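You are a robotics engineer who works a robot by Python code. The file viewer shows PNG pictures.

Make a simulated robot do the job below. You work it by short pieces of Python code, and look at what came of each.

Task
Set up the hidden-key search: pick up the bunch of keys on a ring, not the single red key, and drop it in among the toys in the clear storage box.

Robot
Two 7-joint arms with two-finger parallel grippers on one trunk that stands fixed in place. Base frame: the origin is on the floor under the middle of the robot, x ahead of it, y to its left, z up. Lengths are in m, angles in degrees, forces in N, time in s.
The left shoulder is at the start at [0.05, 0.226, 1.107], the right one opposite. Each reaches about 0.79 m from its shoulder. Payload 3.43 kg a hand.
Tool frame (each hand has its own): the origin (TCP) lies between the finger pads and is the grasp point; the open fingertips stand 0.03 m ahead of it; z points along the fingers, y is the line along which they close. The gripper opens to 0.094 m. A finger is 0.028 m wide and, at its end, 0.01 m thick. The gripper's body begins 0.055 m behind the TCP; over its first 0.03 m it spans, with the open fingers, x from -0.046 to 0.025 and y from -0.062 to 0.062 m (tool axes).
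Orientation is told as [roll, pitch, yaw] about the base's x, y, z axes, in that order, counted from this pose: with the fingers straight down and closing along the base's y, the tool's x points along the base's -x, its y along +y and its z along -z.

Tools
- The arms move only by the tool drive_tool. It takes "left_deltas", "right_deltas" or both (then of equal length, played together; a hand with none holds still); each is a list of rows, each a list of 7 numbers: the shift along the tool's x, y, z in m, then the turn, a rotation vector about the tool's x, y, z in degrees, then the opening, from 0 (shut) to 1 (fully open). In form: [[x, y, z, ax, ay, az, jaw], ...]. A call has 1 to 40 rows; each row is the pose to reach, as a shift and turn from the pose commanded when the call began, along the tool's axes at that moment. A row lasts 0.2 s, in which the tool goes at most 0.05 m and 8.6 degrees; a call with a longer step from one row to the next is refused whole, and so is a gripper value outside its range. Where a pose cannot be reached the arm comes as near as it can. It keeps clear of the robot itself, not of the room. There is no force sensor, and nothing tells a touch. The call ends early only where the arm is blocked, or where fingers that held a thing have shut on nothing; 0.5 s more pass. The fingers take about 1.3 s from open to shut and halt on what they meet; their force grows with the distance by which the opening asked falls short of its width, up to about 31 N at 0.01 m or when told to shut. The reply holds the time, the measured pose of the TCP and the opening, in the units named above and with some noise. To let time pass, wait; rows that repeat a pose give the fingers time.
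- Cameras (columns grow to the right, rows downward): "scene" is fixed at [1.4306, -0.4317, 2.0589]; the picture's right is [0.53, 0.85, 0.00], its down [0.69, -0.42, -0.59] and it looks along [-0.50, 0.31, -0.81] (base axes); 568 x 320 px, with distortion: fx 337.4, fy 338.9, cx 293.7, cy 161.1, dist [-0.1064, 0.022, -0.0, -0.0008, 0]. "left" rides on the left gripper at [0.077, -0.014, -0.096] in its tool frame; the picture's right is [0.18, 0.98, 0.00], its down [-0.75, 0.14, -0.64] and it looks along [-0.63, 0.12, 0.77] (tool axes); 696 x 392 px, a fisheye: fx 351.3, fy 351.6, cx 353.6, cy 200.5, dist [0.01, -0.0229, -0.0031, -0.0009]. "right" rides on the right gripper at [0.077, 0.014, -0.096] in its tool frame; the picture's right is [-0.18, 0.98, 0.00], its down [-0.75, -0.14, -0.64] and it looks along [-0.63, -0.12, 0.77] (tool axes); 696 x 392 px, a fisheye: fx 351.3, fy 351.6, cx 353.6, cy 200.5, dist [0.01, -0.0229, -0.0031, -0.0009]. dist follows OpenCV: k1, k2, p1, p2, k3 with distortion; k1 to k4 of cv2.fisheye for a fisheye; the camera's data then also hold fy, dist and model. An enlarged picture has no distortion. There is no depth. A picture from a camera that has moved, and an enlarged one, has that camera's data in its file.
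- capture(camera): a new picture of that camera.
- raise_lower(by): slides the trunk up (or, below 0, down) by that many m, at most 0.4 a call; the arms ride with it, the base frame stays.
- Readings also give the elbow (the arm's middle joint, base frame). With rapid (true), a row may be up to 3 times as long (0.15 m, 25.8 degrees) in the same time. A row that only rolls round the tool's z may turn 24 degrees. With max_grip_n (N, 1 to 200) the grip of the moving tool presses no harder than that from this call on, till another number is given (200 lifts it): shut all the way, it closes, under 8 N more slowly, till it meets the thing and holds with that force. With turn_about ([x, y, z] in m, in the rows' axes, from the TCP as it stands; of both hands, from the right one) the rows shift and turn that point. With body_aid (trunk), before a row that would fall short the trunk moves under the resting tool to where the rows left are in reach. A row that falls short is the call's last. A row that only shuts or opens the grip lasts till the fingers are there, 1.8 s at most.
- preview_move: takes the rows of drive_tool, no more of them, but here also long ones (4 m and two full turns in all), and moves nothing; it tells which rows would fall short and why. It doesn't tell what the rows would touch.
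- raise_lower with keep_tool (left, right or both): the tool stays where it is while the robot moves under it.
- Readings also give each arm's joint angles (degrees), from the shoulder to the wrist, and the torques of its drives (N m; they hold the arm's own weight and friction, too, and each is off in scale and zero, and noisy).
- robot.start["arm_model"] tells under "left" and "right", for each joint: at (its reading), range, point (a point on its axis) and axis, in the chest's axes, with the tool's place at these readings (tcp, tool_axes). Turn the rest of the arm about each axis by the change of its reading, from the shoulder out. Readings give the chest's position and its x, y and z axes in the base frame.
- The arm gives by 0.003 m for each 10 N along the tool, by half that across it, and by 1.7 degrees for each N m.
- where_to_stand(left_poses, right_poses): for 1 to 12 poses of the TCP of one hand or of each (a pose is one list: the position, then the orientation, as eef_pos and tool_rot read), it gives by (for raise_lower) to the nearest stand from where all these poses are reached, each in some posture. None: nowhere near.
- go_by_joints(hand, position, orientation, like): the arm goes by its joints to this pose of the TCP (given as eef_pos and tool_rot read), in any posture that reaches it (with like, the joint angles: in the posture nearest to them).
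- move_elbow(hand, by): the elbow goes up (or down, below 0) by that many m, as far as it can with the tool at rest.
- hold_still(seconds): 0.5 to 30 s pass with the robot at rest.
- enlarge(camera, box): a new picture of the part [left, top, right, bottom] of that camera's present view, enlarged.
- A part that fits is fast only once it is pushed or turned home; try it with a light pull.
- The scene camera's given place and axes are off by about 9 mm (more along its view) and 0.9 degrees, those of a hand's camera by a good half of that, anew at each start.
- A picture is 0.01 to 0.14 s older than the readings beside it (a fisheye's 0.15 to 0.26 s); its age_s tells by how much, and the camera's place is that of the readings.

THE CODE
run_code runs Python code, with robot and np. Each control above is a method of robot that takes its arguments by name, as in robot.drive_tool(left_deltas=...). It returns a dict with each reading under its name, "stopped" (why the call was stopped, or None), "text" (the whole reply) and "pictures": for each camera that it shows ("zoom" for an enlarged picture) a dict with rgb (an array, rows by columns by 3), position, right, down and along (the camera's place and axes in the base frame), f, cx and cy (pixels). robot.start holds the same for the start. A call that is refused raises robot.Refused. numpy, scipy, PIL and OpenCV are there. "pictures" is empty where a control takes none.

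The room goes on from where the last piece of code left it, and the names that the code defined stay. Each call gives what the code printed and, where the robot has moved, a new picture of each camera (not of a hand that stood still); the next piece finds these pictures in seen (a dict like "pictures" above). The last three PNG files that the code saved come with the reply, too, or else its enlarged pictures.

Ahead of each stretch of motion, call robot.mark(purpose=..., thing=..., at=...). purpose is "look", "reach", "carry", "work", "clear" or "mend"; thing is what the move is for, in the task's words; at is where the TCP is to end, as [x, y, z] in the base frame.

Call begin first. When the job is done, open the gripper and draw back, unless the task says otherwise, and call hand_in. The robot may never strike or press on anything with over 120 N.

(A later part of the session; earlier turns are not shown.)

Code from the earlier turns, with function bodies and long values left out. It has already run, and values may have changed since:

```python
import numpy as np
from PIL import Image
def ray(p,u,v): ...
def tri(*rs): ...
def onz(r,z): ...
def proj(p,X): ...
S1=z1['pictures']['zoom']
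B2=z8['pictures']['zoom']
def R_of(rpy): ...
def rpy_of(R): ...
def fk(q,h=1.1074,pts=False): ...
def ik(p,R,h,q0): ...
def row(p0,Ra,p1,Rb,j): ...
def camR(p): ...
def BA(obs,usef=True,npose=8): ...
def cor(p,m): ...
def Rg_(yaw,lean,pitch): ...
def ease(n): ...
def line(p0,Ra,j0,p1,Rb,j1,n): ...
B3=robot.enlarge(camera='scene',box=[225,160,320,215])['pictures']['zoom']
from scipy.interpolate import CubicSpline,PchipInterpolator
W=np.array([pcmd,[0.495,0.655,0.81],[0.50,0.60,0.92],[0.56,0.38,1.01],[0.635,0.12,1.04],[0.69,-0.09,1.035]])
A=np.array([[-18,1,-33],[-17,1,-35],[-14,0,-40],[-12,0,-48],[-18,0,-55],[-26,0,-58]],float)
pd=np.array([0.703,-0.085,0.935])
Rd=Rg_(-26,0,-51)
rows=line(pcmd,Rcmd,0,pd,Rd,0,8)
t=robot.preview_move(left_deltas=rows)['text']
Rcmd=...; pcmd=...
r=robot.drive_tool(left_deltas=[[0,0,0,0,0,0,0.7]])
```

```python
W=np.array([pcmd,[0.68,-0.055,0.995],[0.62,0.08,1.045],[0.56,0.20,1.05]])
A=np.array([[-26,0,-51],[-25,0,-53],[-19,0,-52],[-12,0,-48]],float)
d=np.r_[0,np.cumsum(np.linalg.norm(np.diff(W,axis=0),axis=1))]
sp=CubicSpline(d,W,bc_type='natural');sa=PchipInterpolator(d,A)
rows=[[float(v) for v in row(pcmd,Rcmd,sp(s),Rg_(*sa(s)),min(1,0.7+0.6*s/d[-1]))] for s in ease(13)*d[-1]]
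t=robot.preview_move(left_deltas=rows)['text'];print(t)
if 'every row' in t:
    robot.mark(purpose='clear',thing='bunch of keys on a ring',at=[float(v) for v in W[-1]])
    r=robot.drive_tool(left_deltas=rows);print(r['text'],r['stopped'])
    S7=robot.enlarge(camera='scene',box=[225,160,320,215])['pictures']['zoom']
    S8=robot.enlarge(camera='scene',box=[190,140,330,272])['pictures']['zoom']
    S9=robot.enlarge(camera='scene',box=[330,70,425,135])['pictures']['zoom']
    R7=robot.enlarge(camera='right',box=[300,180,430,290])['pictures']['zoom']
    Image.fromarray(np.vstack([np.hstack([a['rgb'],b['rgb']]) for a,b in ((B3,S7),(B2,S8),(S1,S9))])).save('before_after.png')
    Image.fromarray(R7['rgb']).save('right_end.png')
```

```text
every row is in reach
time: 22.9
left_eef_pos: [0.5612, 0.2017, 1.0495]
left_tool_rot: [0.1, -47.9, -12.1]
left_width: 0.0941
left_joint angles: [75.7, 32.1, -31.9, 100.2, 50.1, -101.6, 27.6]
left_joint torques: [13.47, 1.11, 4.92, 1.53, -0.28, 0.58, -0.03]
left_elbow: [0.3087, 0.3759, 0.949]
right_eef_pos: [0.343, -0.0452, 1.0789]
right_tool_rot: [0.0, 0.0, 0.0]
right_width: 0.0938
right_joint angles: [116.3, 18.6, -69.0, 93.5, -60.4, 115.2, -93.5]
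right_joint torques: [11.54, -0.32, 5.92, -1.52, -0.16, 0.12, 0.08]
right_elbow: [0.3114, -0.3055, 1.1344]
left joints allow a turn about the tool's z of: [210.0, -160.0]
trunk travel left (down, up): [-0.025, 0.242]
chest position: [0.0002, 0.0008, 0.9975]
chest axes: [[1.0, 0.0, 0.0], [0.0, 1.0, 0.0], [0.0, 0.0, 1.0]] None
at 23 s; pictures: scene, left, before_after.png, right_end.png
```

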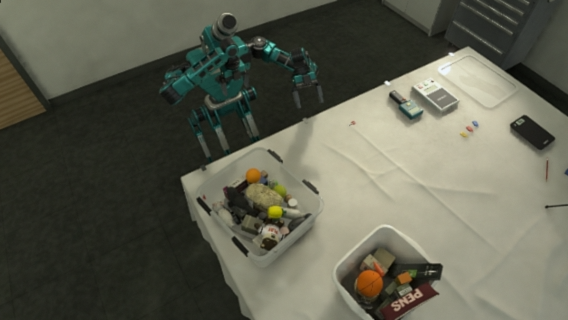

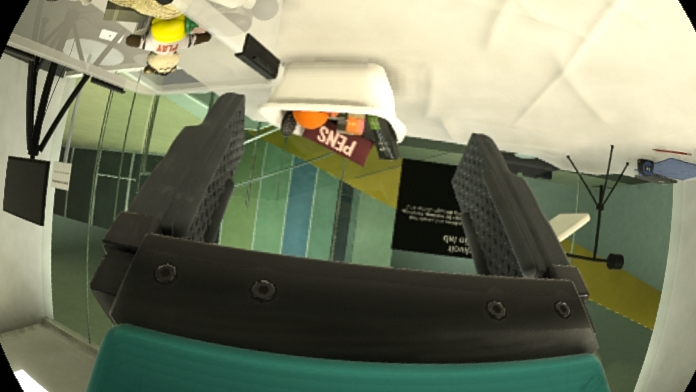

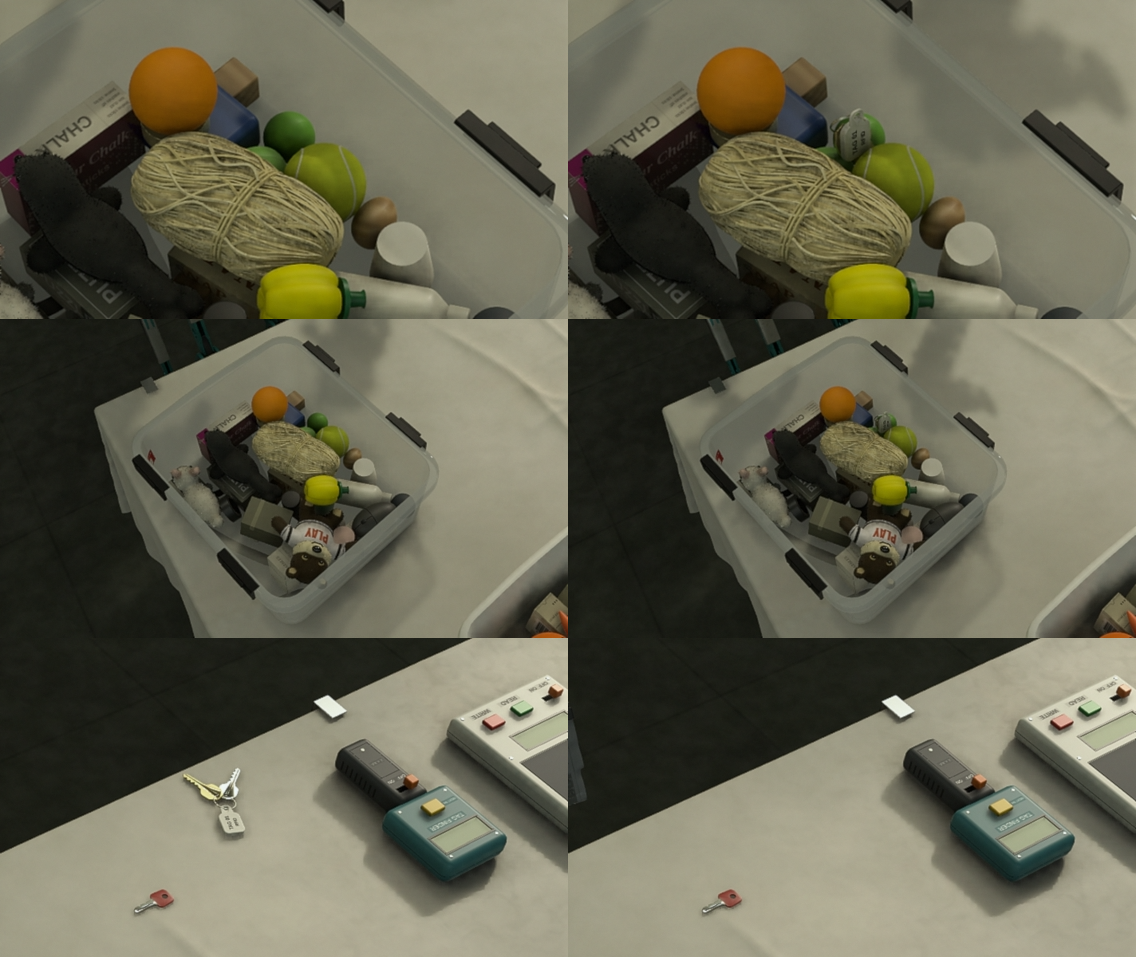

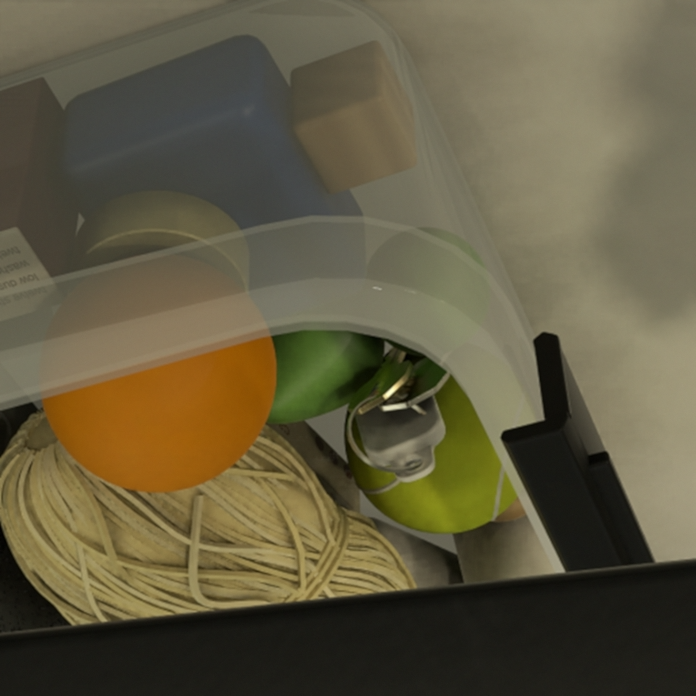

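Request:
hand_in()

```text
Handed in.
```

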